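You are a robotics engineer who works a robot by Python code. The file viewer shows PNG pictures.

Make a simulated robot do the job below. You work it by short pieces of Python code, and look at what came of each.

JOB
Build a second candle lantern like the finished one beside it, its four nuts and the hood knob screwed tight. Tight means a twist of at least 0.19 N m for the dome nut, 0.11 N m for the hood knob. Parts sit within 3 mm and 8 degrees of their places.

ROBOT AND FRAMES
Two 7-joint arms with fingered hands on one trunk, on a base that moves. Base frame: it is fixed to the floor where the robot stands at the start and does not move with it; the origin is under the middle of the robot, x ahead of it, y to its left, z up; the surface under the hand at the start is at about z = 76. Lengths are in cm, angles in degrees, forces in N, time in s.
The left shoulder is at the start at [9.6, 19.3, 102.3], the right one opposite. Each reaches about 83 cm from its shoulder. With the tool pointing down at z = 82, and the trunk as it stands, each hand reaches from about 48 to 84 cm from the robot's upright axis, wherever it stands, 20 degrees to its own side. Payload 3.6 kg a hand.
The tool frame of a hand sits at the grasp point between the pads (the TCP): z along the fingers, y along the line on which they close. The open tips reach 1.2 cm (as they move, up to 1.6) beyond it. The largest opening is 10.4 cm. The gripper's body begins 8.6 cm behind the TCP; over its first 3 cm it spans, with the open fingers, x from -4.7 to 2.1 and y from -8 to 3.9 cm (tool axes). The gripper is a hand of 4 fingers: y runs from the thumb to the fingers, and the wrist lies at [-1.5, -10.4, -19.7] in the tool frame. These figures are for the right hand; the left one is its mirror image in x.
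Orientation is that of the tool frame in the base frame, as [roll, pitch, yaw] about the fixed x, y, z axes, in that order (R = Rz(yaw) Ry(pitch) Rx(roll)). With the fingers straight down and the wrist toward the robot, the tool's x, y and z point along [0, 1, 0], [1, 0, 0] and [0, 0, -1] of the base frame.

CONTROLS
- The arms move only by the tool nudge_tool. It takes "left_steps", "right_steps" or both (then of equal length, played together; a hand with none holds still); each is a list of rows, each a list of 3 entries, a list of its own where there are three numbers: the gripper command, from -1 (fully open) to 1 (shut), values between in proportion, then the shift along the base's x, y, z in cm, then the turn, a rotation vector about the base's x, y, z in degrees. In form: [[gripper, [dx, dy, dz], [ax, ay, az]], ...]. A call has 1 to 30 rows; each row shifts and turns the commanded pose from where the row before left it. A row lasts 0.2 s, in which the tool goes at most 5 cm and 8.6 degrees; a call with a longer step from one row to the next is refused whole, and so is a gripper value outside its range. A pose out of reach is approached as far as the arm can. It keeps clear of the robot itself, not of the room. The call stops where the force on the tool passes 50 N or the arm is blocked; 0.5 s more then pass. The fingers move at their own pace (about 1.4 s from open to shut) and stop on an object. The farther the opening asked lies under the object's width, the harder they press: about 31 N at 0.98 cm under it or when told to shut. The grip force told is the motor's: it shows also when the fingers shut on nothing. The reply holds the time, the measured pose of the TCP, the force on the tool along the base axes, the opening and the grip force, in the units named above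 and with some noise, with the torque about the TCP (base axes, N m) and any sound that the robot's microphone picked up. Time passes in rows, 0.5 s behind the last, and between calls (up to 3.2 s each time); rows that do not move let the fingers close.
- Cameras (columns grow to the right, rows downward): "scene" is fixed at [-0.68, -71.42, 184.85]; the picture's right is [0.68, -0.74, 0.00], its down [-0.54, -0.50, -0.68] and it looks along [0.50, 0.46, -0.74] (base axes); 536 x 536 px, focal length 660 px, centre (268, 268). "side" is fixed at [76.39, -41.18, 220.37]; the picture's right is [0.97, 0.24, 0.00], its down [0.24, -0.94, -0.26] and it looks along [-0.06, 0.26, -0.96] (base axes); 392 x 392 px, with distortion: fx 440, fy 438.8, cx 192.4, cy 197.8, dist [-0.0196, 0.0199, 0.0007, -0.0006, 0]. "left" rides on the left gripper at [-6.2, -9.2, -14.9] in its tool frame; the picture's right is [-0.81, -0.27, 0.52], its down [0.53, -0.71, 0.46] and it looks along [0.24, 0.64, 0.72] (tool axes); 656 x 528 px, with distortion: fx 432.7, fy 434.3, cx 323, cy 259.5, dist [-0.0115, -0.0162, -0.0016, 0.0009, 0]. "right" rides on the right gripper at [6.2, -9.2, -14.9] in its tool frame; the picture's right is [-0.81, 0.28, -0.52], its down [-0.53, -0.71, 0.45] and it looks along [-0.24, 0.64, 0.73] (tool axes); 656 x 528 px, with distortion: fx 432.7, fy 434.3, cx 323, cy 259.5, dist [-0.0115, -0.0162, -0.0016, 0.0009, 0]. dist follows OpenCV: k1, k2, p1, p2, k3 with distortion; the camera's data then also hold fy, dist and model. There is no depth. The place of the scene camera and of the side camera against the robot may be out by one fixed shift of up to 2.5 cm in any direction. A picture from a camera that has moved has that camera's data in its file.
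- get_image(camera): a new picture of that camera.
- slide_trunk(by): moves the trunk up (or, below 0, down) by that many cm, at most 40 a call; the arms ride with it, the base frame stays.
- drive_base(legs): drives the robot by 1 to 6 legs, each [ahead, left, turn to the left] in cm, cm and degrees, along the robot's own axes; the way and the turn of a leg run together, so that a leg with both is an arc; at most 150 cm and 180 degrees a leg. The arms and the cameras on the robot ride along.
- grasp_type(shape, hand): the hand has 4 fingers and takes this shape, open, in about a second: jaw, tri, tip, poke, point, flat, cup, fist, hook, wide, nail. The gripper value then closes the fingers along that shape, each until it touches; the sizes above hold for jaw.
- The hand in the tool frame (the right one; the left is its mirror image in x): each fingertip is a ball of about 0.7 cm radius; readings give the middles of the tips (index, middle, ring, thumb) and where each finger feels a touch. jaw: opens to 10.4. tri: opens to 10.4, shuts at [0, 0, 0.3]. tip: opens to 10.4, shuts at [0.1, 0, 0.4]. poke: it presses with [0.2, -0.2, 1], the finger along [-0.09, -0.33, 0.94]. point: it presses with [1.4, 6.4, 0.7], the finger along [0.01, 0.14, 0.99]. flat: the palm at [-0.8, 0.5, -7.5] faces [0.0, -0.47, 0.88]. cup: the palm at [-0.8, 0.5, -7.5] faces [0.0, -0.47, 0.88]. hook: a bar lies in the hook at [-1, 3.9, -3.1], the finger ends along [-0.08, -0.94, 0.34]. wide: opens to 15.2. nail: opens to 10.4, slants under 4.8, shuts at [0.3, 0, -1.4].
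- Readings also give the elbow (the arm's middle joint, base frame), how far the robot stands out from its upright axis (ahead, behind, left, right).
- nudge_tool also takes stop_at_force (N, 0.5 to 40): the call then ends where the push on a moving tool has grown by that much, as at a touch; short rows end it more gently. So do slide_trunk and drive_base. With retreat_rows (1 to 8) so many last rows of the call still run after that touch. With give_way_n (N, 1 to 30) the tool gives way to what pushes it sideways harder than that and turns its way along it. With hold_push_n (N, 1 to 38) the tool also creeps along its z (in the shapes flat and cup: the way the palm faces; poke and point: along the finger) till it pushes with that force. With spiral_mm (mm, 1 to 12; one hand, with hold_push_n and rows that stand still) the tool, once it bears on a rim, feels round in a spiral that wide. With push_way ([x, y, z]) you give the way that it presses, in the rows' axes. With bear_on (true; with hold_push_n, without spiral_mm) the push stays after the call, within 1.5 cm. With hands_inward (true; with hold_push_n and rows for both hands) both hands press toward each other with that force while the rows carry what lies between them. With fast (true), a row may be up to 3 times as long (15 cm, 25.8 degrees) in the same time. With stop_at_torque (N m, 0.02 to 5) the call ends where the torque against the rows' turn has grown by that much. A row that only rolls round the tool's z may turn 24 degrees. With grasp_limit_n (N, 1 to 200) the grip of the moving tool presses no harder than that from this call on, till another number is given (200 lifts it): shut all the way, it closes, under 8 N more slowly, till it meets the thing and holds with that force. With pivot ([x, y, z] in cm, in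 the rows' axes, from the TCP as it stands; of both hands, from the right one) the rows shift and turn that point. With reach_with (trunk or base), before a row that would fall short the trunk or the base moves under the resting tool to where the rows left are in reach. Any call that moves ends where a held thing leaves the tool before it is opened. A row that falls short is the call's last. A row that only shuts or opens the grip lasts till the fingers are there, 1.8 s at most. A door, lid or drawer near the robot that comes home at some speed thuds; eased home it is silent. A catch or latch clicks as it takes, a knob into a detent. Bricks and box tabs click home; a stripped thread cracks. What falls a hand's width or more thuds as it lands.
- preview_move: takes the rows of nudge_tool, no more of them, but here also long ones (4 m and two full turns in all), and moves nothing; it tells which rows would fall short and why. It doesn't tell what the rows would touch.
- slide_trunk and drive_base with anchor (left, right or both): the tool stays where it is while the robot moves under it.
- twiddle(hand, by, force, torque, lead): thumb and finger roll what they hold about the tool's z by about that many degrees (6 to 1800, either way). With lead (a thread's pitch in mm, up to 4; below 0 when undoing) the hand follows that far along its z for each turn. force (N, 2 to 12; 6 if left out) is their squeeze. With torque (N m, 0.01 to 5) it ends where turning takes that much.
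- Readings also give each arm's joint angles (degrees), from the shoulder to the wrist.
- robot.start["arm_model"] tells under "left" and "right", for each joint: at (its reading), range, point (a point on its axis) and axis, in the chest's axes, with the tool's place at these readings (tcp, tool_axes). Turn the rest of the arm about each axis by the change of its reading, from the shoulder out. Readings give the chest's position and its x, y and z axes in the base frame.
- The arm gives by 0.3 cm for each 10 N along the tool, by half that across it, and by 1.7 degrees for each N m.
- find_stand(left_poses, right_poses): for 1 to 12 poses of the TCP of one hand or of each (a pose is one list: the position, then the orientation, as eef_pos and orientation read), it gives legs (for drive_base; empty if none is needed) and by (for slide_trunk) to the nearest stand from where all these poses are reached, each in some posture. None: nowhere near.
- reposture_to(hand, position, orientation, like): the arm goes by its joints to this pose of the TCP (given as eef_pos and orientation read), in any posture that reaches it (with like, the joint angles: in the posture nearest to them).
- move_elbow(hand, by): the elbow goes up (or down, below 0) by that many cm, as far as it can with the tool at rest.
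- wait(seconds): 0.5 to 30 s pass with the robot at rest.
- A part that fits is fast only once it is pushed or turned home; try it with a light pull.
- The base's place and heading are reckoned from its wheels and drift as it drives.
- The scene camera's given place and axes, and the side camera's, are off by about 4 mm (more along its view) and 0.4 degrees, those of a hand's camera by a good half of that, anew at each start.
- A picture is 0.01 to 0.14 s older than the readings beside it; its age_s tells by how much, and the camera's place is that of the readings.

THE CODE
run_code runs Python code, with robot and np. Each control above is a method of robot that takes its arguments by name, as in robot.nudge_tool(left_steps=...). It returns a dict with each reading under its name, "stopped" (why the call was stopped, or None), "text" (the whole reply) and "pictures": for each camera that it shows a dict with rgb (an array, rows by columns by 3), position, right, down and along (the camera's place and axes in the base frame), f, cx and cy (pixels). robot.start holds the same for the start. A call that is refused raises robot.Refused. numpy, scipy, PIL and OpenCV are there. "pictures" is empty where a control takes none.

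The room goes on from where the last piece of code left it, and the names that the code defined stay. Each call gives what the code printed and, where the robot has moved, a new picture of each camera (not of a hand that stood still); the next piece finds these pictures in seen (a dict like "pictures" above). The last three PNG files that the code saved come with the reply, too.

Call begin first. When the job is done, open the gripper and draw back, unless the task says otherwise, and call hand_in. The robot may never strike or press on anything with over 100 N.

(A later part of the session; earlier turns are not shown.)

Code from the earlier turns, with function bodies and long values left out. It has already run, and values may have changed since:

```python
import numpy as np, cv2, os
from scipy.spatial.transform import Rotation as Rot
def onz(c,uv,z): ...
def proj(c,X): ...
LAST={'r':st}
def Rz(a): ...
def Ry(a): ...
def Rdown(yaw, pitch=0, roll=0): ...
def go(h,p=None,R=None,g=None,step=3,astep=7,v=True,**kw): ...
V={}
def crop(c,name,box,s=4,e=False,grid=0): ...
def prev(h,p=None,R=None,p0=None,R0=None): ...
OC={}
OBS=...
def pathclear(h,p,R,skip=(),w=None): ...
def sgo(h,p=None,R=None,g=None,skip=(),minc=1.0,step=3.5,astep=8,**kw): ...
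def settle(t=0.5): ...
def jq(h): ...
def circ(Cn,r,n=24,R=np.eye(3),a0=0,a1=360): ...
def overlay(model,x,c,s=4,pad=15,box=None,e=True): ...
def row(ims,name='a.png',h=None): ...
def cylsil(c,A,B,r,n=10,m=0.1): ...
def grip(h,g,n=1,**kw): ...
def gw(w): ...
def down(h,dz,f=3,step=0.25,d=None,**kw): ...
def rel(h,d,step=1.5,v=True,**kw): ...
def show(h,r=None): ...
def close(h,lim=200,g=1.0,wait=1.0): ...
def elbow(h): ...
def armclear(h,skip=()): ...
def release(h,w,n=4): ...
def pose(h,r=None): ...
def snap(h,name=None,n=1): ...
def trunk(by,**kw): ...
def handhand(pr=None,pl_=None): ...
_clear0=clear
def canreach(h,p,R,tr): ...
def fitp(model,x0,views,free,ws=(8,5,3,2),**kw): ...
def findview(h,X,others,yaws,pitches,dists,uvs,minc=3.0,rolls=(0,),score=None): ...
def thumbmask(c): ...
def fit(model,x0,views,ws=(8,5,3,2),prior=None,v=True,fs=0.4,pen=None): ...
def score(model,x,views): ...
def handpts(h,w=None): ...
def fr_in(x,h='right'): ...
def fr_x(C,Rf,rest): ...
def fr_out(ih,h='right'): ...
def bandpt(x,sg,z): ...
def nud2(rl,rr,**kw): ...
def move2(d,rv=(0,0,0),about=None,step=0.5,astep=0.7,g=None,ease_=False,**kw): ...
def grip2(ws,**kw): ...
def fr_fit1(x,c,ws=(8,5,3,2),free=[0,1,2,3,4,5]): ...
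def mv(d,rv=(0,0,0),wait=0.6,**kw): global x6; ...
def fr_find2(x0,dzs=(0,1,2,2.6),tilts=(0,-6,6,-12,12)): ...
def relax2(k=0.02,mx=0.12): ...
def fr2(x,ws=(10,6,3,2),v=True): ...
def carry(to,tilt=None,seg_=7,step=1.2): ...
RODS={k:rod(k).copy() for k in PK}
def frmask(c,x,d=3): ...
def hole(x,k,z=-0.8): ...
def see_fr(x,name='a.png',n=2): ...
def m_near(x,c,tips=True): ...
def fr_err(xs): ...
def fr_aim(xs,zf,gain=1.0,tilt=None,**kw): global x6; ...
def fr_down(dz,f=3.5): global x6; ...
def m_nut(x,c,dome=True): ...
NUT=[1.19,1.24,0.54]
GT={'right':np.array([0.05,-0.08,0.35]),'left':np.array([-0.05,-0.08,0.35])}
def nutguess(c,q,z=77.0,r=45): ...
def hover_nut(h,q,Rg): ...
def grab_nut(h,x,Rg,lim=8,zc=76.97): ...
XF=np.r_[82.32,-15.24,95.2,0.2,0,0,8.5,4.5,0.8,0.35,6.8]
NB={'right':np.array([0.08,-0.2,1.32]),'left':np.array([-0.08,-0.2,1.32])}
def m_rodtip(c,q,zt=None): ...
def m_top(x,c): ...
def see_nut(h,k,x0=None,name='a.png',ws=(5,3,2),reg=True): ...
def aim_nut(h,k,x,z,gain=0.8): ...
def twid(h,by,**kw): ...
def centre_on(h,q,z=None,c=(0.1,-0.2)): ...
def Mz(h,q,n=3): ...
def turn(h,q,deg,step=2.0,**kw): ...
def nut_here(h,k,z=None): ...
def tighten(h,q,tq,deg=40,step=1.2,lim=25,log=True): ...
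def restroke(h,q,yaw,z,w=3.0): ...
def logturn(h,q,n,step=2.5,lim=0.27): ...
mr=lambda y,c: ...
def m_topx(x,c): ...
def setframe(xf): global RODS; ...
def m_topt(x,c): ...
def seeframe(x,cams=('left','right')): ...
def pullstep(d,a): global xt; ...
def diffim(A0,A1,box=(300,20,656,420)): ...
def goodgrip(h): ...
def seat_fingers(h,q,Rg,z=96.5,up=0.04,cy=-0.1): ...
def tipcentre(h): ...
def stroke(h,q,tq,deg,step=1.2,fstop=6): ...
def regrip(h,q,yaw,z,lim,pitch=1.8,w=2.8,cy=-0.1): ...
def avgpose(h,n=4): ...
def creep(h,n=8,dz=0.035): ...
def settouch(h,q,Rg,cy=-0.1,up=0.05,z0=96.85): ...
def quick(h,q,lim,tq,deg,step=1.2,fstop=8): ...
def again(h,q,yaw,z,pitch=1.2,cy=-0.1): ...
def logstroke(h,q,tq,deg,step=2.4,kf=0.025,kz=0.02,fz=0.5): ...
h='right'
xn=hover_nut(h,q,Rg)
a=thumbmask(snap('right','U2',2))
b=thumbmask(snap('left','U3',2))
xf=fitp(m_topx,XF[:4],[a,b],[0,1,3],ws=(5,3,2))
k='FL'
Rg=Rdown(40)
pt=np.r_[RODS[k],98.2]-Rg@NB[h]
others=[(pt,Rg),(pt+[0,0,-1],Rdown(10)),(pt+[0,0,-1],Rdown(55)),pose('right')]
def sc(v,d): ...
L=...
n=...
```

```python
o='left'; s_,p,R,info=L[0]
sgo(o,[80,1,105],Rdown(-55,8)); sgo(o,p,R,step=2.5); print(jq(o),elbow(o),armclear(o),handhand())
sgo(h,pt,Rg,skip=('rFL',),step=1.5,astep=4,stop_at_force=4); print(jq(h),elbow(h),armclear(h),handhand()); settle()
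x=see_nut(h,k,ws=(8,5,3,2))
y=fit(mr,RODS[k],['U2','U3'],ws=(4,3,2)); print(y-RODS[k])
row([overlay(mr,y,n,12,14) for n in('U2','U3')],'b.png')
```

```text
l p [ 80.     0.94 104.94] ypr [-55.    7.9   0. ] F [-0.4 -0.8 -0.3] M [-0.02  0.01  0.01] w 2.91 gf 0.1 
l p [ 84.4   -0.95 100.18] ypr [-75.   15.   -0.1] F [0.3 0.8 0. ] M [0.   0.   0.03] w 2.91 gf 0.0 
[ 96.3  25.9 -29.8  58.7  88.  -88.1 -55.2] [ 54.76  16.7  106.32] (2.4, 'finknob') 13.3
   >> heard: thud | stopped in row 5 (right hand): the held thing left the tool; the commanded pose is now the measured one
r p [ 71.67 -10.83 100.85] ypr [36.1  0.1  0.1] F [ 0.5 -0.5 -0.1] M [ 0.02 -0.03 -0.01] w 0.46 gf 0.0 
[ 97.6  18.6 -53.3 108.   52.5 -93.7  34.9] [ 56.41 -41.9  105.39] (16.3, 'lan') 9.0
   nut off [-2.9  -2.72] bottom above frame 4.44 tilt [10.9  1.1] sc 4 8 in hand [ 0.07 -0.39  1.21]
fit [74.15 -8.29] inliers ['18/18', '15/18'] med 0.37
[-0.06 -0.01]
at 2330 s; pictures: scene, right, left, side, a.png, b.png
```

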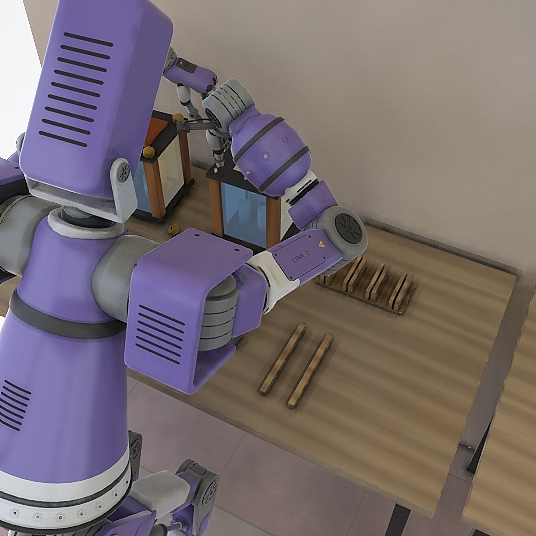

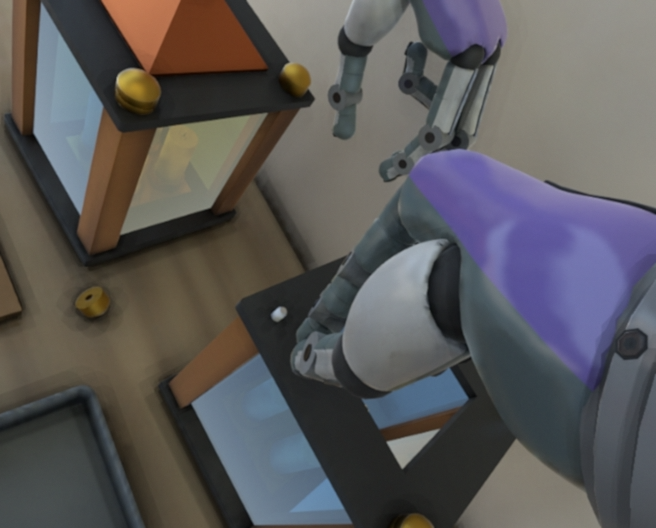

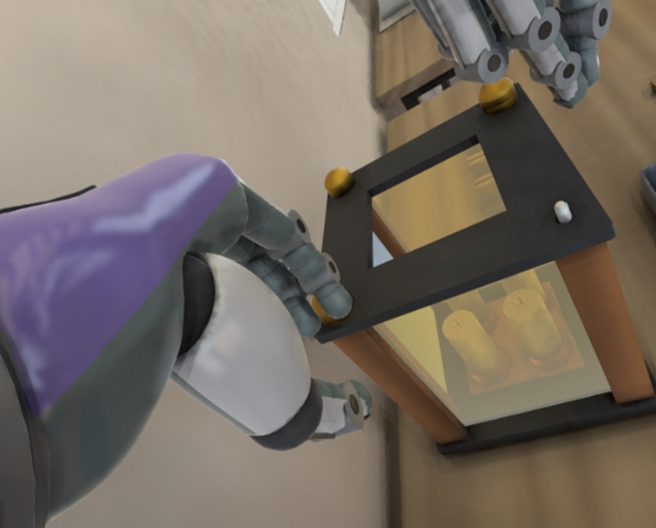

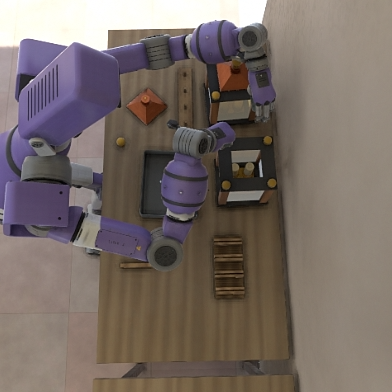

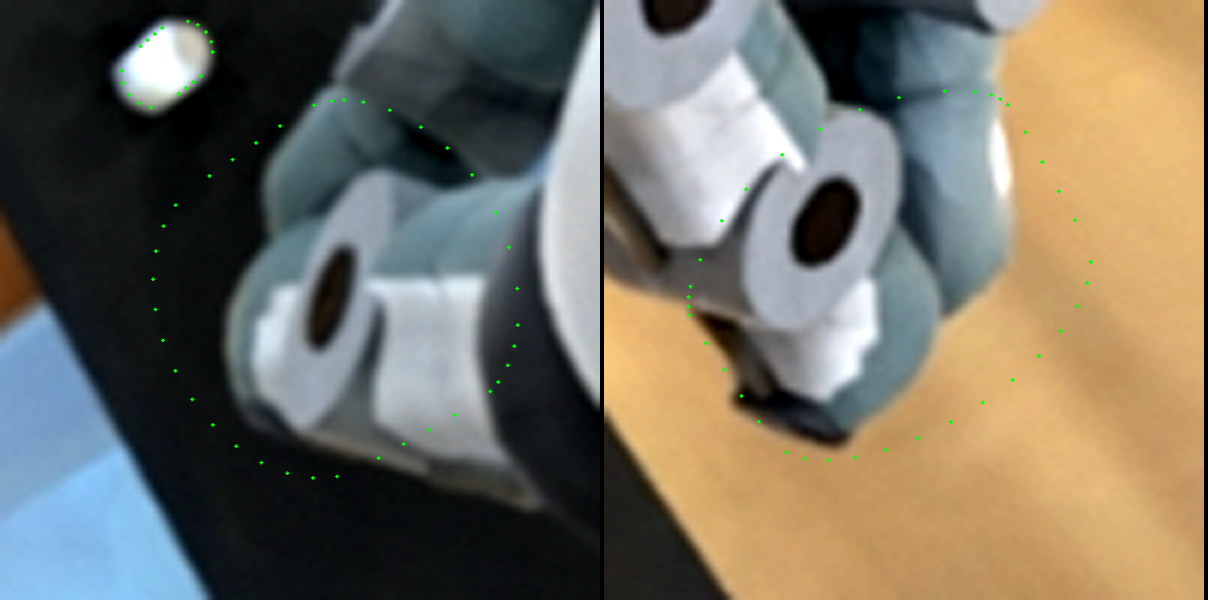

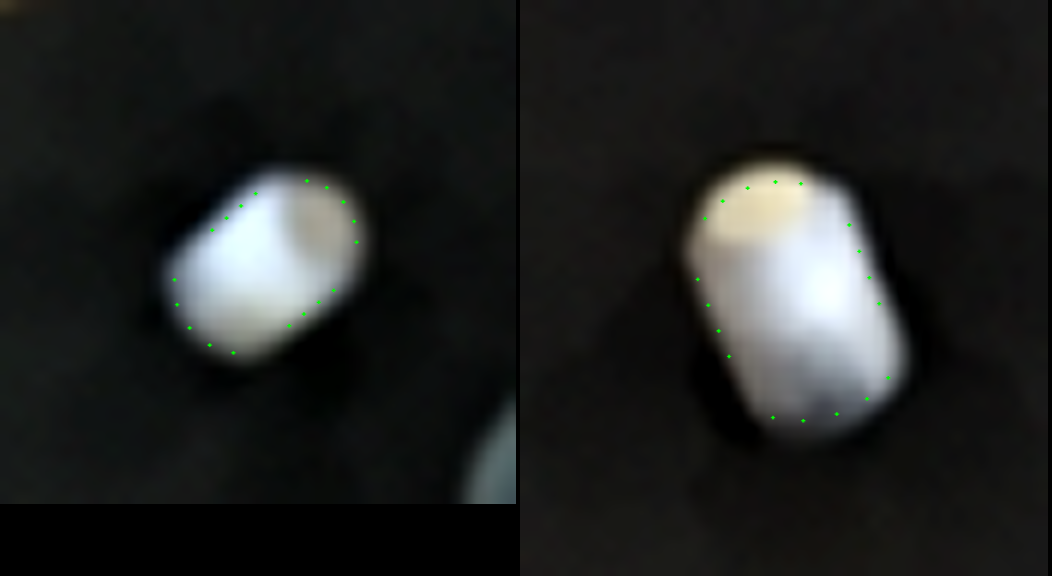

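```python
sgo(o,[80,1,106],Rdown(-55,8),step=2.5); print(armclear(o)); sgo(o,[70,4,106],Rdown(-25)); print(jq(o),armclear(o))
grip(h,gw(4.0),3); settle()
a=snap('right','N0',3); b=snap('left','N1',3)
g=onz(a,(92,302),77.0); print(g)
ims=[]
for c in(a,b):
    uv=proj(c,g)[0]; print(uv); ims.append(crop(c,None,[uv[0]-40,uv[1]-40,uv[0]+40,uv[1]+40],7,True))
row(ims,'a.png')
```

```text
l p [ 79.98   1.02 105.99] ypr [-55.   8.   0.] F [ 0.4 -0.3  0.1] M [0.07 0.01 0.02] w 2.91 gf 0.2 
(10.1, 'finknob')
l p [ 69.96   3.99 105.97] ypr [-25.   0.  -0.] F [-0.5  0.9 -0.5] M [ 0.01 -0.    0.03] w 2.91 gf 0.0 
[ 89.4  48.2 -28.7 119.4  69.1 -99.6  25.8] (18.0, 'fin')
[70.24  2.12 77.  ]
[ 92. 302.]
[499.75 428.17]
at 2335 s; pictures: scene, right, left, side, a.png
```

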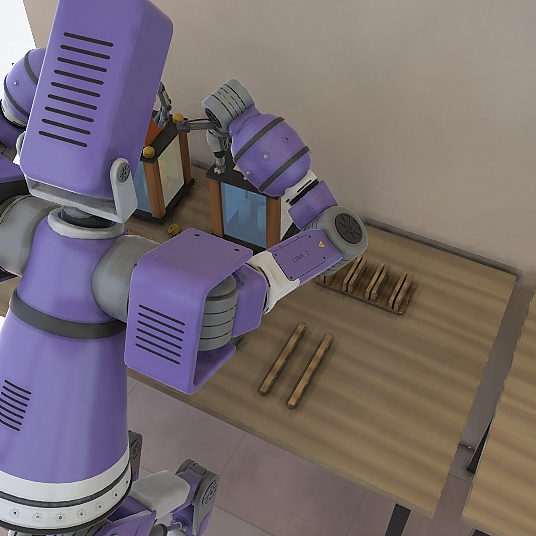

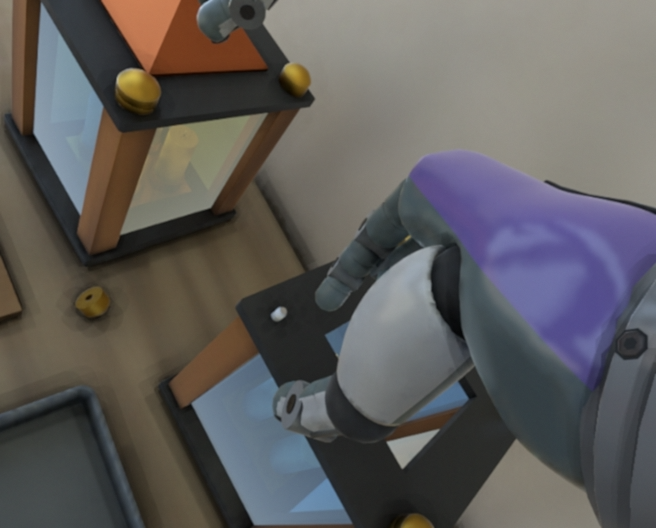

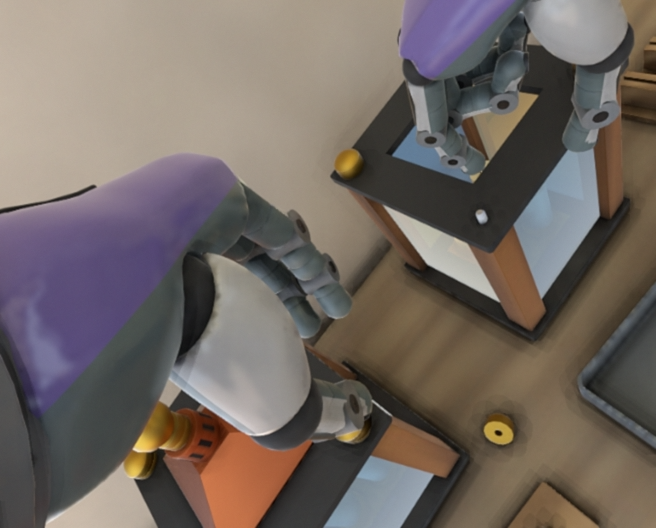

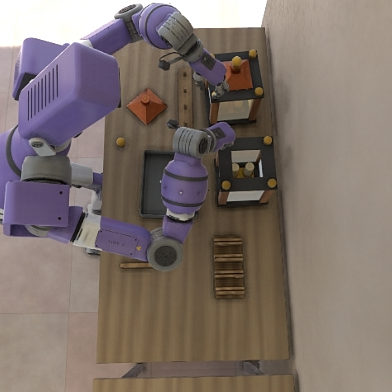

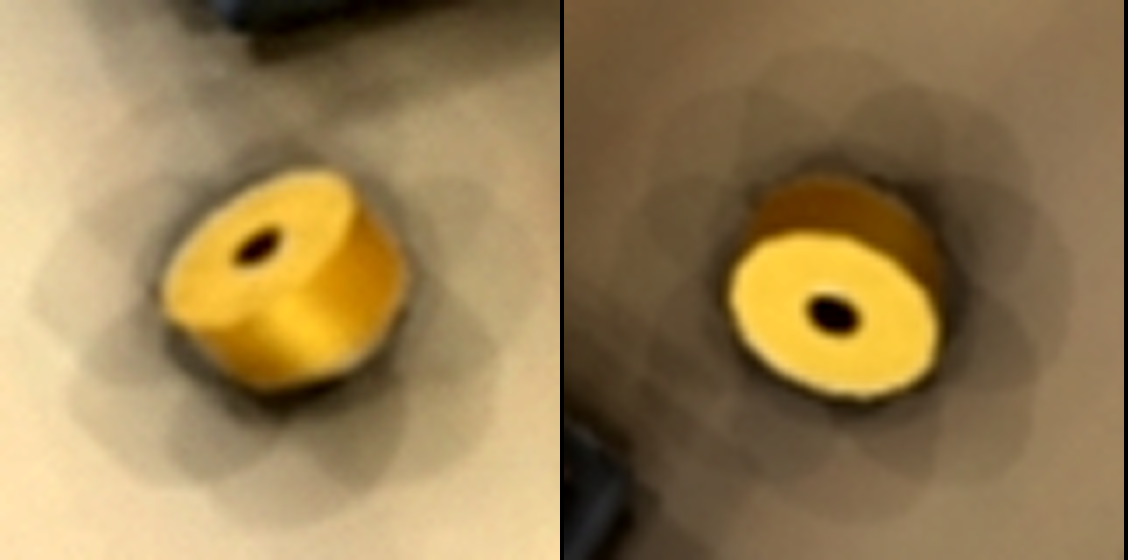

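```python
def axR(az,tl): return Rz(az)@Ry(tl)   # z column = direction from hole face to dome, tl from vertical
def m_nutany(x,c):
    r,hc,hd=NUT; xr=c.get('xref',x); R=axR(x[3],x[4]); Rr=axR(xr[3],xr[4]); C=np.array(x[:3]); B=C-R[:,2]*hc/2
    cl=Rr.T@(np.array(c['position'])-np.array(xr[:3])); az=np.degrees(np.arctan2(cl[1],cl[0])); out=[]
    for s_ in cylsil(c,B,B+R[:,2]*hc,r,4,0.15): out.append((s_,'edge','rgb'))
    if cl[2]<-1.5:
        out.append((circ(B,r,22,R),'edge','rgb')); out.append((circ(B,0.29,8,R),'edge','rgb')); out.append((circ(B+R[:,2]*hc,r,8,R,az-60,az+75),'edge','rgb'))
    else:
        out.append((circ(B,r,12,R,az-72,az+83),'edge','rgb'))
    return out
def tri2(cs,uvs):
    A=np.zeros((3,3));b_=np.zeros(3)
    for c,uv in zip(cs,uvs):
        o_=np.array(c['position']); d=onz(c,uv,0.0)-o_; d/=np.linalg.norm(d); M=np.eye(3)-np.outer(d,d); A+=M; b_+=M@o_
    return np.linalg.solve(A,b_)
H=tri2([a,b],[(52+258/7-.5,262+246/7-.5),(460+(833-564)/7-.5,388+314/7-.5)]); Cn=tri2([a,b],[(52+286/7-.5,262+281/7-.5),(460+(838-564)/7-.5,388+287/7-.5)]); d=Cn-H; d/=np.linalg.norm(d); print(H,Cn,d)
x0=np.r_[H+d*0.62,np.degrees(np.arctan2(d[1],d[0])),np.degrees(np.arccos(d[2]))]; print(x0)
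xn=fit(m_nutany,x0,[a,b],ws=(4,3,2,2))
row([overlay(m_nutany,xn,c,10,10) for c in(a,b)],'a.png')
```

```text
[70.03  2.52 77.47] [70.33  2.21 76.82] [ 0.38 -0.4  -0.83]
[ 70.27   2.27  76.95 -46.07 146.41]
fit [ 70.31   2.19  76.89 -52.71 135.74] inliers ['43/45', '41/46'] med 0.24
at 2335 s; pictures: a.png
```

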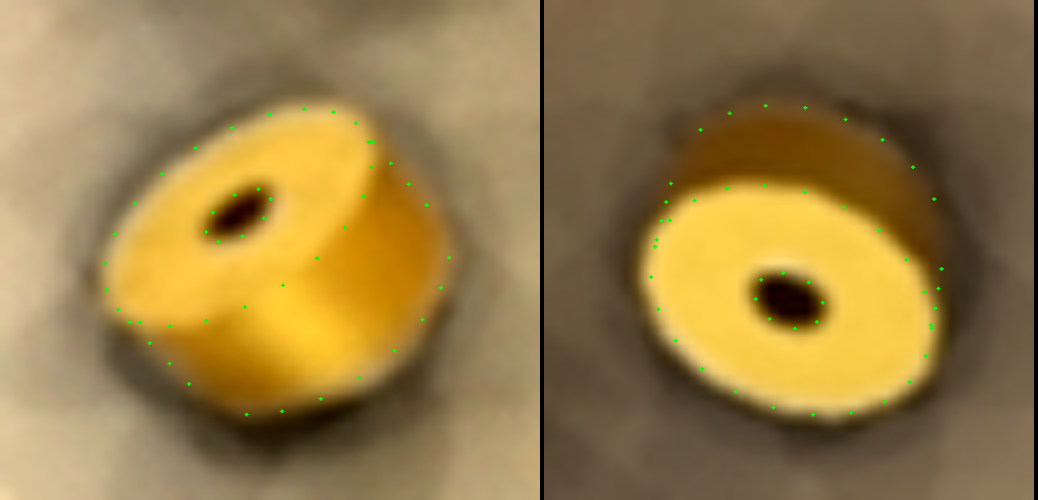

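```python
P=np.array([onz(a,uv,95.2) for uv in((119,125),(313,96))]); print(P.round(2)); print(np.array([onz(a,uv,76) for uv in((87,266),(236,218))]).round(2), np.array([onz(b,uv,76) for uv in((470,459),(420,528),(358,375))]).round(2))
def m_fin(x,c):
    return [s for i,s in enumerate(m_topx(x,c))]
e=P[1]-P[0]; yw=np.degrees(np.arctan2(e[1],e[0])); C0=P[0]+Rz(yw)@np.array([8.5,8.5,0]); print(C0,yw)
row([overlay(m_topx,np.r_[C0[:2],95.2,yw],c,1,box=[0,0,656,528],e=False) for c in(a,b)],'a.png')
```

```text
[[70.85  5.72 95.2 ]
 [87.94  7.6  95.2 ]]
[[71.34  5.92 76.  ]
 [88.41  7.13 76.  ]] [[70.94  6.11 76.  ]
 [70.79 13.96 76.  ]
 [85.88  7.51 76.  ]]
[78.37 15.09 95.2 ] 6.279456022182475
at 2335 s; pictures: a.png
```

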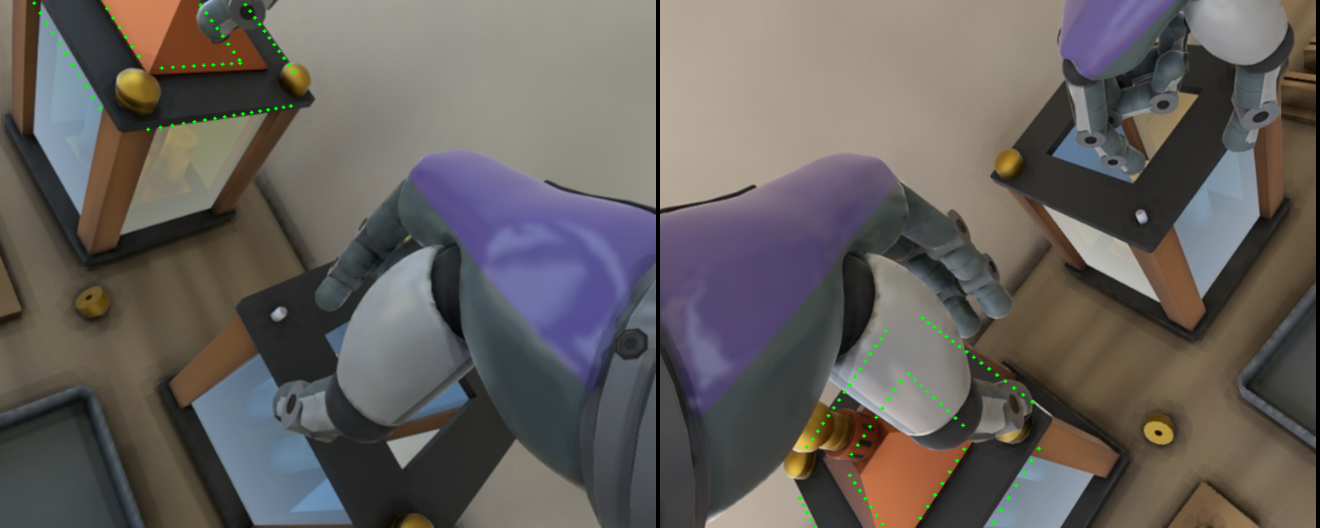

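```python
def obclear(h,p,R,w):
    a_=handpts(h,w); X=p+a_[:,:3]@R.T; out={}
    for nm,(C,yw,hs,z1) in dict(fin=((78.7,15.15),5.0,8.5,95.3),lan=(XF[:2],XF[3],8.5,95.3)).items():
        Y=(X-np.r_[C,0])@Rz(yw); d=np.linalg.norm(np.maximum(np.c_[np.abs(Y[:,:2])-hs,X[:,2]-z1],0),axis=1)-a_[:,3]; out[nm]=round(float(d.min()),1)
    out['rest']=_clear0(h,p,R,w,('fin','lan','table')); X2=X[a_[:,2]<-1]; out['tab']=round(float((X2[:,2]-a_[a_[:,2]<-1,3]).min()-76),1)
    return out
Cn=np.array([70.3,2.2,77.05])
for hh in('right','left'):
    sh=LAST['r'][hh+'_shape']
    for y in(15,22,30,37):
        for ro in(-30,-15,0,15,30):
            R=Rdown(y,0,ro); p=Cn-R@GT[hh]; o_=obclear(hh,p,R,3.6); mn=min(o_['fin'],o_['lan'],o_['rest'][0])
            if mn>-0.2: print(hh,sh,y,ro,o_,canreach(hh,p,R,13.6),(R[:,2]).round(2))
```

```text
right tip 15 0 {'fin': 0.9, 'lan': 4.3, 'rest': (1.2, 'stand'), 'tab': 2.1} 1 [ 0.  0. -1.]
right tip 15 15 {'fin': 2.5, 'lan': 1.9, 'rest': (1.8, 'stand'), 'tab': 2.1} 1 [-0.07  0.25 -0.97]
right tip 22 0 {'fin': 0.6, 'lan': 4.4, 'rest': (1.6, 'stand'), 'tab': 2.1} 1 [ 0.  0. -1.]
right tip 22 15 {'fin': 2.0, 'lan': 2.0, 'rest': (2.1, 'stand'), 'tab': 2.1} 1 [-0.1   0.24 -0.97]
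right tip 22 30 {'fin': 2.2, 'lan': 0.1, 'rest': (1.6, 'rFL'), 'tab': 1.9} 1 [-0.19  0.46 -0.87]
right tip 30 0 {'fin': 0.2, 'lan': 4.5, 'rest': (2.0, 'stand'), 'tab': 2.1} 1 [ 0.  0. -1.]
right tip 30 15 {'fin': 1.4, 'lan': 1.7, 'rest': (2.3, 'tray'), 'tab': 2.1} 1 [-0.13  0.22 -0.97]
right tip 37 0 {'fin': -0.1, 'lan': 3.9, 'rest': (2.4, 'stand'), 'tab': 2.1} 1 [ 0.  0. -1.]
right tip 37 15 {'fin': 0.9, 'lan': 0.7, 'rest': (2.2, 'tray'), 'tab': 2.1} 1 [-0.16  0.21 -0.97]
left tri 15 15 {'fin': 0.4, 'lan': 5.5, 'rest': (1.7, 'stand'), 'tab': 2.1} 1 [-0.07  0.25 -0.97]
left tri 15 30 {'fin': 1.7, 'lan': 3.0, 'rest': (1.6, 'tray'), 'tab': 1.9} 1 [-0.13  0.48 -0.87]
left tri 22 15 {'fin': 0.0, 'lan': 5.0, 'rest': (2.1, 'stand'), 'tab': 2.1} 1 [-0.1   0.24 -0.97]
left tri 22 30 {'fin': 1.4, 'lan': 2.3, 'rest': (1.7, 'tray'), 'tab': 1.9} 1 [-0.19  0.46 -0.87]
left tri 30 30 {'fin': 0.9, 'lan': 1.3, 'rest': (1.9, 'tray'), 'tab': 1.9} 1 [-0.25  0.43 -0.87]
left tri 37 30 {'fin': 0.5, 'lan': 0.3, 'rest': (2.1, 'tray'), 'tab': 1.9} 1 [-0.3   0.4  -0.87]
at 2335 s; pictures: none, as the robot has not moved
```

```python
h='right'; Rg=Rdown(28,0,13); Cn=np.array([70.28,2.22,77.13])
def obpath(h,p,R,w=3.8):
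    p0,R0=pose(h); rv=Rot.from_matrix(R@R0.T).as_rotvec(); best=(99,)
    for t in np.linspace(0.05,1,20):
        o_=obclear(h,p0+(p-p0)*t,Rot.from_rotvec(rv*t).as_matrix()@R0,w); best=min(best,(o_['fin'],'fin'),(o_['lan'],'lan'),o_['rest'])
    return best
def ogo(h,p,R,minc=1.0,**kw):
    c=obpath(h,np.array(p,float),R); print('   clear',c)
    if c[0]<minc: raise RuntimeError(c)
    return sgo(h,p,R,skip=('fin','lan'),minc=min(minc,1.0),**kw)
sgo('left',[60,20,106],Rdown(-50)); print(jq('left'))
ogo(h,[65,-5,101],Rdown(20,0,5),g=gw(3.8)); ogo(h,[66,0,90],Rdown(25,0,10),step=2.5); print(jq(h),elbow(h),armclear(h))
ogo(h,Cn-Rg@GT[h]-Rg[:,2]*4+[-0.5,0,0],Rg,step=1.5,stop_at_force=4); print(jq(h),elbow(h),armclear(h)); settle()
a=thumbmask(snap('right','N0',3)); b=snap('left','N1',3)
xn2=fitp(m_nutany,np.r_[xn[:2],77.08,xn[3:]],[a],[0,1,3,4],ws=(6,4,3,2))
row([overlay(m_nutany,xn2,c,6,20) for c in(a,)],'a.png')
```

```text
l p [ 60.01  19.99 105.99] ypr [-50.   0.  -0.] F [ 0.9  0.  -0.5] M [ 0.01 -0.03 -0.01] w 2.91 gf 0.1 
[ 44.3  72.6  19.9 113.5 103.8 -94.8 -22.1]
   clear (3.6, 'rFL')
r p [ 65.01  -5.05 101.08] ypr [19.9  0.   5. ] F [ 0.1 -0.1 -0.4] M [ 0.   -0.02  0.01] w 3.77 gf 0.1 
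   clear (3.0, 'lan')
r p [65.95 -0.   90.  ] ypr [25. -0. 10.] F [ 0.7  0.5 -0.2] M [-0.01 -0.01  0.01] w 3.77 gf 0.0 
[ 93.4  10.2 -75.  107.6  37.7 -82.3  67. ] [ 56.22 -36.76 101.87] (12.0, 'lan')
   clear (1.7, 'lan')
r p [70.37  1.36 81.34] ypr [28. -0. 13.] F [0.7 0.4 1.1] M [-0.05 -0.03  0.  ] w 3.77 gf 0.1 
[ 87.3   8.9 -77.8  89.8  36.7 -62.9  56.6] [ 54.63 -36.2   98.93] (6.2, 'lan')
fit [ 70.27   2.15 -51.27 135.95] inliers ['28/33'] med 0.37
at 2344 s; pictures: scene, right, left, side, a.png
```

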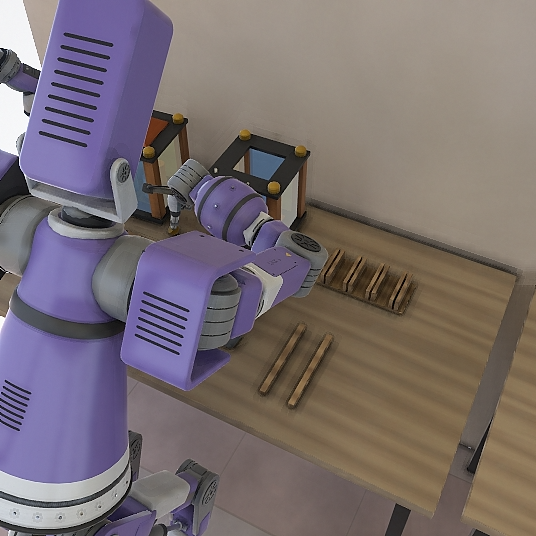

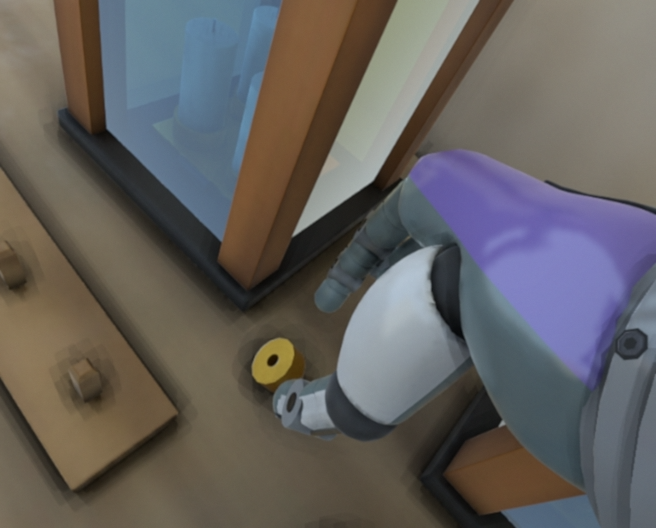

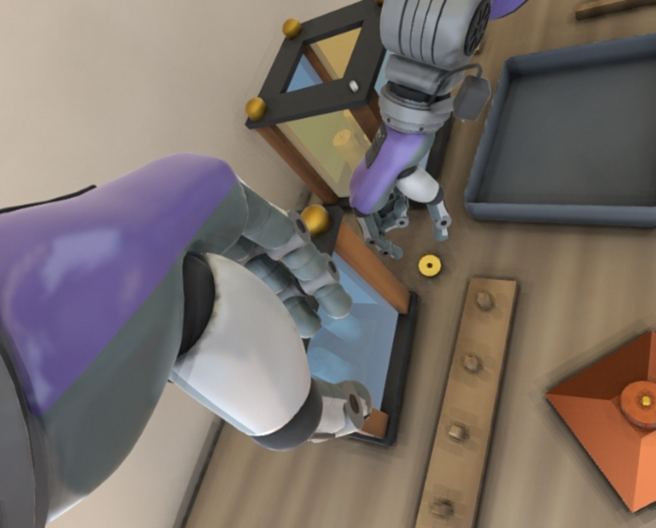

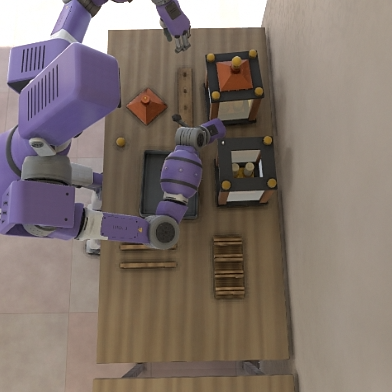

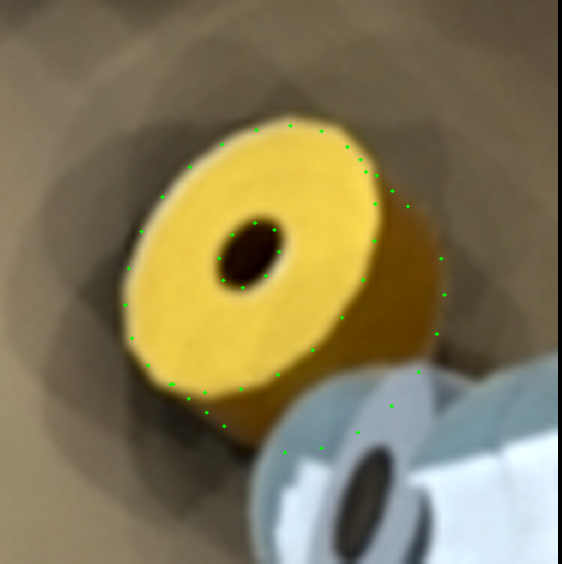

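```python
Rg=Rdown(31,2,13); an=axR(xn2[3],xn2[4])[:,2]; Cp=xn2[:3]-0.1*an; pg=Cp-Rg@GT[h]; print(pg,obclear(h,pg,Rg,3.8),Rg.T@an)
ogo(h,pg-Rg[:,2]*2.2,Rg,minc=0.8,step=0.8,astep=2,stop_at_force=3)
ogo(h,pg,Rg,minc=0.8,step=0.2,stop_at_force=2.5)
close(h,8); print(LAST['r']['right_fingertips']); c0=snap(h,None,2)
rel(h,-Rg[:,2]*1.5,0.4); settle(); show(h); c1=snap(h,'N2',2)
row([crop(c,None,[250,280,380,420],4,True) for c in(c0,c1)],'a.png')
```

```text
[70.35  2.13 77.48] {'fin': 1.3, 'lan': 2.2, 'rest': (2.1, 'tray'), 'tab': 2.1} [-0.83  0.07  0.55]
   clear (1.8, 'fin')
r p [70.52  1.68 79.63] ypr [31.   2.1 13.1] F [-0.3 -0.6 -0.4] M [ 0.   -0.02  0.01] w 3.77 gf 0.1 
   clear (1.3, 'fin')
Traceback (most recent call last):
  File "code289", line 3, in <module>
    ogo(h,pg,Rg,minc=0.8,step=0.2,stop_at_force=2.5)
    ~~~^^^^^^^^^^^^^^^^^^^^^^^^^^^^^^^^^^^^^^^^^^^^^
  File "code288", line 10, in ogo
    return sgo(h,p,R,skip=('fin','lan'),minc=min(minc,1.0),**kw)
  File "code13", line 78, in sgo
    if c[0]<minc: raise RuntimeError(f'clearance {c} for {p}')
                  ^^^^^^^^^^^^^^^^^^^^^^^^^^^^^^^^^^^^^^^^^^^^
RuntimeError: clearance (0.4, 'table') for [70.35  2.13 77.48]
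at 2345 s; pictures: scene, right, side
```

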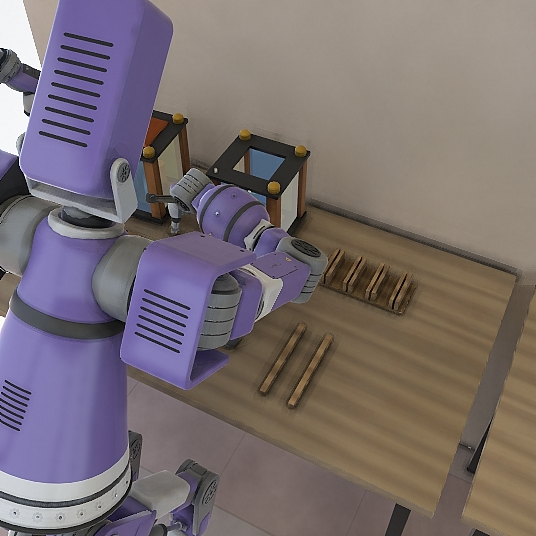

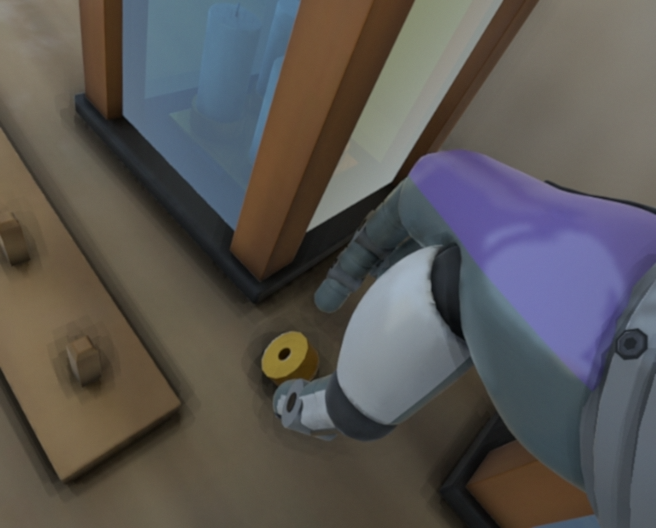

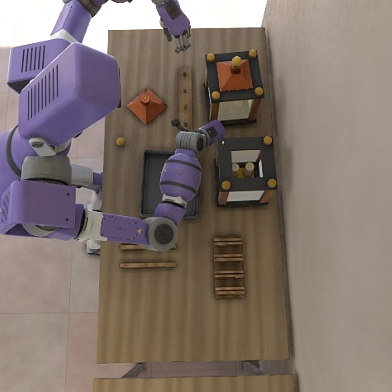

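```python
a=thumbmask(snap('right','N0',3)); xn3=fitp(m_nutany,xn2,[a],[0,1],ws=(4,3,2)); Cp=0.5*(xn2[:3]+xn3[:3])-0.1*an; pg=Cp-Rg@GT[h]
go(h,pg,Rg,step=0.2,stop_at_force=2.5)
close(h,8); print(LAST['r']['right_fingertips']); c0=snap(h,None,2)
rel(h,-Rg[:,2]*1.5,0.4); settle(); show(h); c1=snap(h,'N2',2)
row([crop(c,None,[250,280,380,420],4,True) for c in(c0,c1)],'a.png')
```

```text
fit [70.34  2.17] inliers ['24/31'] med 0.42
r p [70.41  2.14 77.51] ypr [31.  2. 13.] F [1.  0.1 0.1] M [-0.01  0.01 -0.01] w 3.77 gf 0.0 
r p [70.41  2.14 77.51] ypr [31.  2. 13.] F [-0.2 -0.2  0. ] M [-0.01 -0.02  0.04] w 1.58 gf 8.0 touch [[0.16, 0.9, 0.48], None, None, [-0.1, -1.37, 0.26]]
[[0.06, 1.49, 0.46], [-0.8, -0.31, -5.84], [-2.52, -0.54, -6.62], [-0.06, -1.92, 0.3]]
r p [70.55  1.82 79.  ] ypr [31.  2. 13.] F [ 0.1 -1.4 -0.4] M [ 0.02 -0.01  0.  ] w 1.58 gf 7.8 touch [[0.12, 0.88, 0.5], None, None, [-0.02, -1.42, 0.29]]
r p [70.56  1.81 79.02] ypr [31.1  2.1 13. ] F [-0.3  0.3 -0.8] M [ 0.01  0.02 -0.01] w 1.58 gf 7.9 touch [[0.09, 0.96, 0.52], None, None, [-0.01, -1.43, 0.24]]
at 2352 s; pictures: scene, right, side, a.png
```

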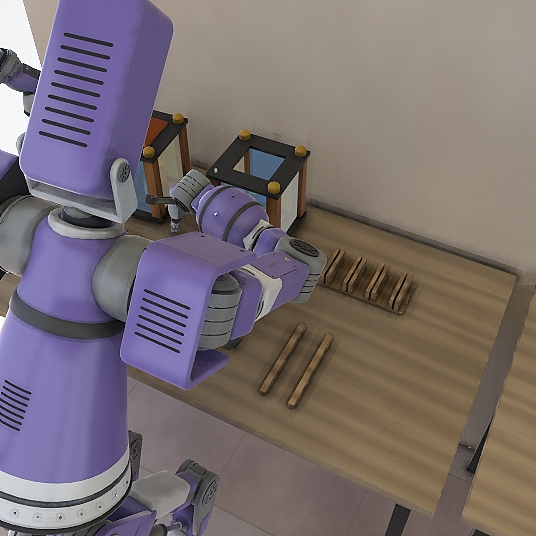

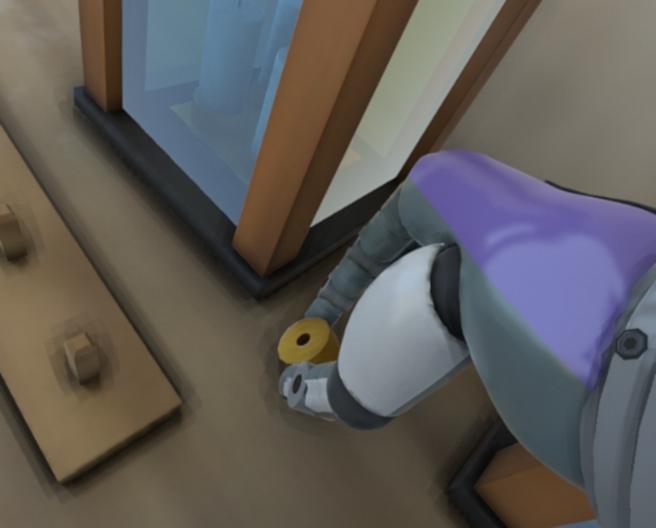

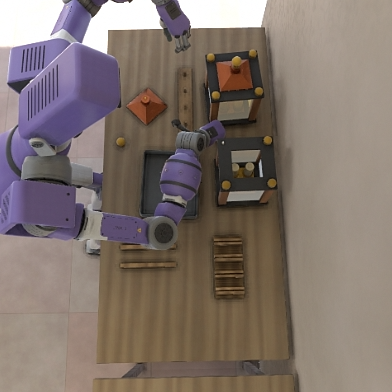

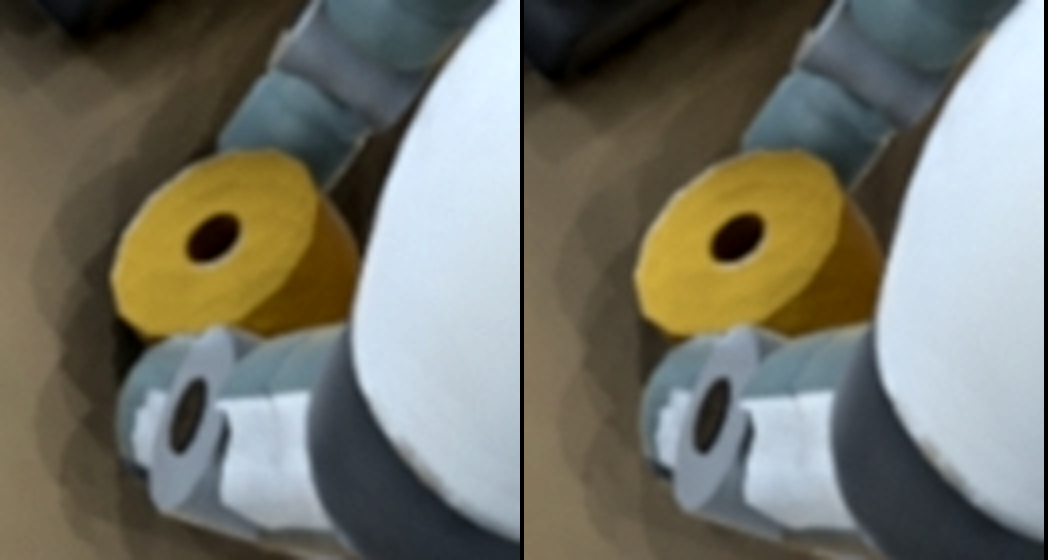

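```python
def inhand(name,x0):
    c=thumbmask(V[name]); best=None; p,R=c['tp'],c['tR']
    for daz in(-30,-15,0,15,30):
        for dt in(-12,0,12):
            x=fit(m_nutany,x0+[0,0,0,daz,dt],[c],ws=(6,4,3,2),prior=[.5,.5,.5,60,60],v=False); s=score(m_nutany,x,[c])
            if best is None or s>best[0]: best=(s,x)
    x=best[1]; print(best[0],x.round(2),'centre in hand',(R.T@(x[:3]-p)).round(2),'axis',(R.T@axR(x[3],x[4])[:,2]).round(2)); row([overlay(m_nutany,x,c,6,20)],'a.png'); return x
p,R=pose(h); xh=inhand('N2',np.r_[p+R@np.array([0,-0.2,0.35]),xn2[3:]])
```

```text
29 [ 70.07   1.78  79.05 -58.   133.44] centre in hand [ 0.23 -0.43  0.01] axis [-0.86 -0.01  0.51]
at 2352 s; pictures: a.png
```

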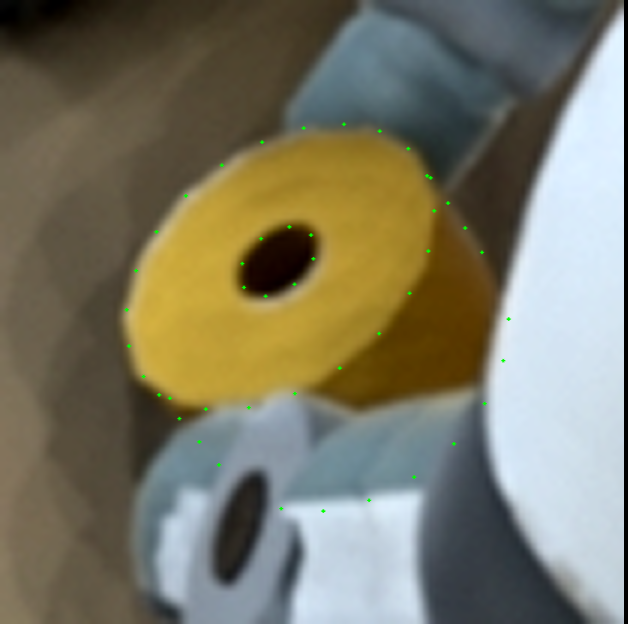

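```python
p,R=pose(h); ogo(h,[68.5,0,83],Rdown(28,0,10),step=1.0,astep=3,minc=0.8)
ogo(h,[61,-8,84],Rdown(15,0,0),step=2,astep=4); print(jq(h),elbow(h))
ogo(h,[57,-17,83],Rdown(5,0,-31),step=2,astep=5); print(jq(h),elbow(h),armclear(h)); settle(); show(h)
print(prev(h,np.array([57,-17,78]),Rdown(5,0,-31))[:80], prev(h,np.array([57,-17,78]),Rdown(5,0,-48))[:80],prev(h,np.array([57,-15,78]),Rdown(5,0,25))[:80])
for ro in(-31,-48,25): print(ro,_clear0(h,np.array([57,-17,77.8]),Rdown(5,0,ro),3.8,('tray','table')))
a_=handpts(h,3.8)
def traygap(p,R):
    X=p+a_[:,:3]@R.T; du=np.minimum(np.abs(X[:,0]-47.3),np.abs(X[:,0]-65.5)); dv=np.minimum(np.abs(X[:,1]+27.2),np.abs(X[:,1]+3.5)); inn=(X[:,0]>47.3)&(X[:,0]<65.5)&(X[:,1]>-27.2)&(X[:,1]<-3.5)
    dh=np.where(inn,np.minimum(du,dv),np.hypot(np.maximum(np.maximum(47.3-X[:,0],X[:,0]-65.5),0),np.maximum(np.maximum(-27.2-X[:,1],X[:,1]+3.5),0)))
    m_=a_[:,2]<-1; return round(float((np.hypot(np.maximum(dh-0.5,0),np.maximum(X[:,2]-79.9,0))-a_[:,3]).min()),1),round(float((X[m_,2]-a_[m_,3]).min()-76.4),1)
for ro in(-31,-48,25,35): print(ro,traygap(np.array([57,-17,77.8]),Rdown(5,0,ro)))
```

```text
clear (1.4, 'lan')
r p [68.5   0.03 83.04] ypr [28.  0. 10.] F [-0.6 -0.4 -0.2] M [ 0.01 -0.04 -0.03] w 1.58 gf 7.8 touch [[0.05, 0.88, 0.58], None, None, [0.09, -1.46, 0.32]]
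   clear (1.0, 'lan')
r p [60.96 -7.99 84.03] ypr [15. -0.  0.] F [-0.7 -0.5 -0.3] M [-0.01  0.    0.01] w 1.57 gf 7.9 touch [[0.15, 0.91, 0.45], None, None, [0.15, -1.39, 0.33]]
[ 86.   17.4 -83.1 122.4  23.6 -97.4  77.8] [ 53.57 -40.56  98.74]
   clear (2.1, 'tray')
r p [ 57.03 -16.99  83.01] ypr [  5.    0.1 -31. ] F [ 0.4  0.5 -0.8] M [ 0.    0.01 -0.03] w 1.57 gf 7.8 touch [[0.15, 0.9, 0.5], None, None, [0.16, -1.43, 0.22]]
[ 112.1    3.5 -114.7  122.1   48.1 -115.2  106.4] [ 58.86 -32.92 110.28] (16.1, 'lan')
r p [ 57.03 -16.99  83.01] ypr [  5.    0.1 -31. ] F [ 0.3  0.1 -0.6] M [-0.02 -0.    0.01] w 1.57 gf 8.6 touch [[0.06, 0.9, 0.51], None, None, [0.12, -1.44, 0.37]]
every row is in reach
right fingertips at the last pose, as now bent (base frame every row is in reach
right fingertips at the last pose, as now bent (base frame every row is in reach
right fingertips at the last pose, as now bent (base frame
-31 (7.3, 'knob')
-48 (3.4, 'knob')
25 (9.7, 'lan')
-31 (2.6, 1.9)
-48 (2.2, 1.6)
25 (2.4, 2.0)
35 (2.3, 1.9)
at 2358 s; pictures: scene, right, side
```

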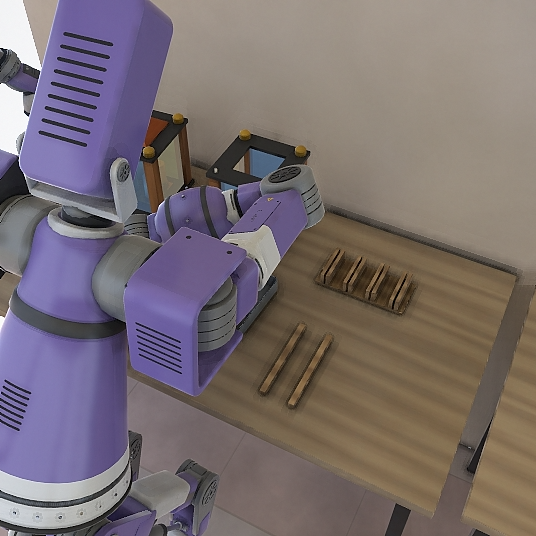

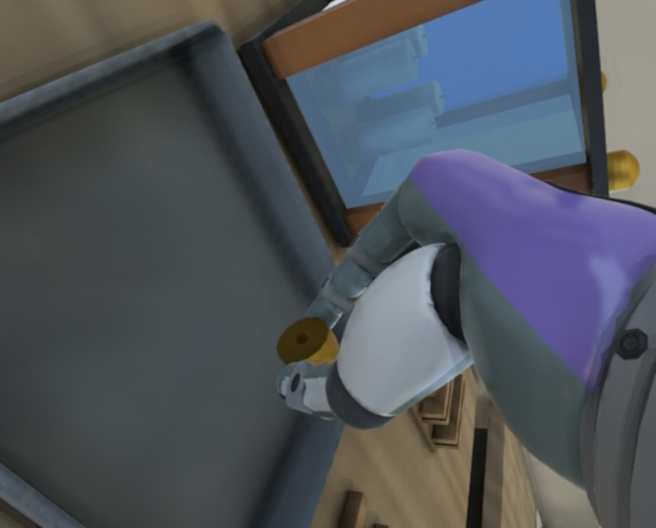

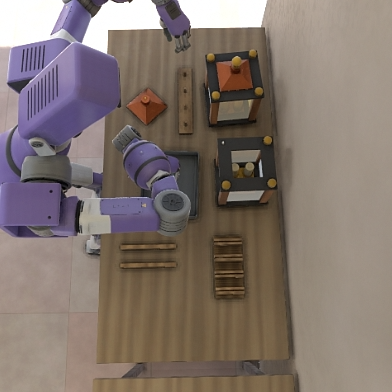

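```python
go(h,[57,-17,79.2],step=1.0,stop_at_force=3); r=down(h,2.0,2.0,0.1); settle(); zt=pose(h)[0][2]; show(h); print(armclear(h))
release(h,3.6,6); p,R=pose(h); rel(h,-R[:,2]*2.0,0.5); settle(); c=snap(h,'N3',3); crop(c,'a.png',[230,290,360,420],5,True)
```

```text
r p [ 57.01 -16.95  79.21] ypr [  4.9   0.1 -31. ] F [ 0.1 -0.5 -0.4] M [-0.    0.03  0.  ] w 1.63 gf 7.6 touch [[0.09, 0.92, 0.4], None, None, [0.13, -1.44, 0.33]]
   >> stopped in row 14 (right hand): the force on the tool changed by as much as was asked; 
r p [ 57.06 -16.74  77.94] ypr [  4.8   0.2 -31. ] F [0.7 1.  1.5] M [-0.03 -0.03 -0.01] w 1.66 gf 8.1 touch [[0.12, 0.84, 0.38], None, None, [0.12, -1.42, 0.31]]
r p [ 57.06 -16.74  77.94] ypr [  4.8   0.2 -31. ] F [-0.1  0.3  1.2] M [-0.01 -0.02 -0.06] w 1.66 gf 8.3 touch [[0.08, 0.89, 0.43], None, None, [0.2, -1.36, 0.27]]
(13.0, 'tray')
r p [ 57.06 -16.74  77.94] ypr [  4.8   0.2 -31. ] F [-0.1  0.   0. ] M [ 0.   -0.02 -0.01] w 3.66 gf 0.0 
r p [ 56.92 -15.82  79.68] ypr [  4.9   0.2 -31. ] F [ 0.7 -0.3  0.5] M [0.01 0.02 0.  ] w 3.65 gf 0.1
at 2368 s; pictures: scene, right, side, a.png
```

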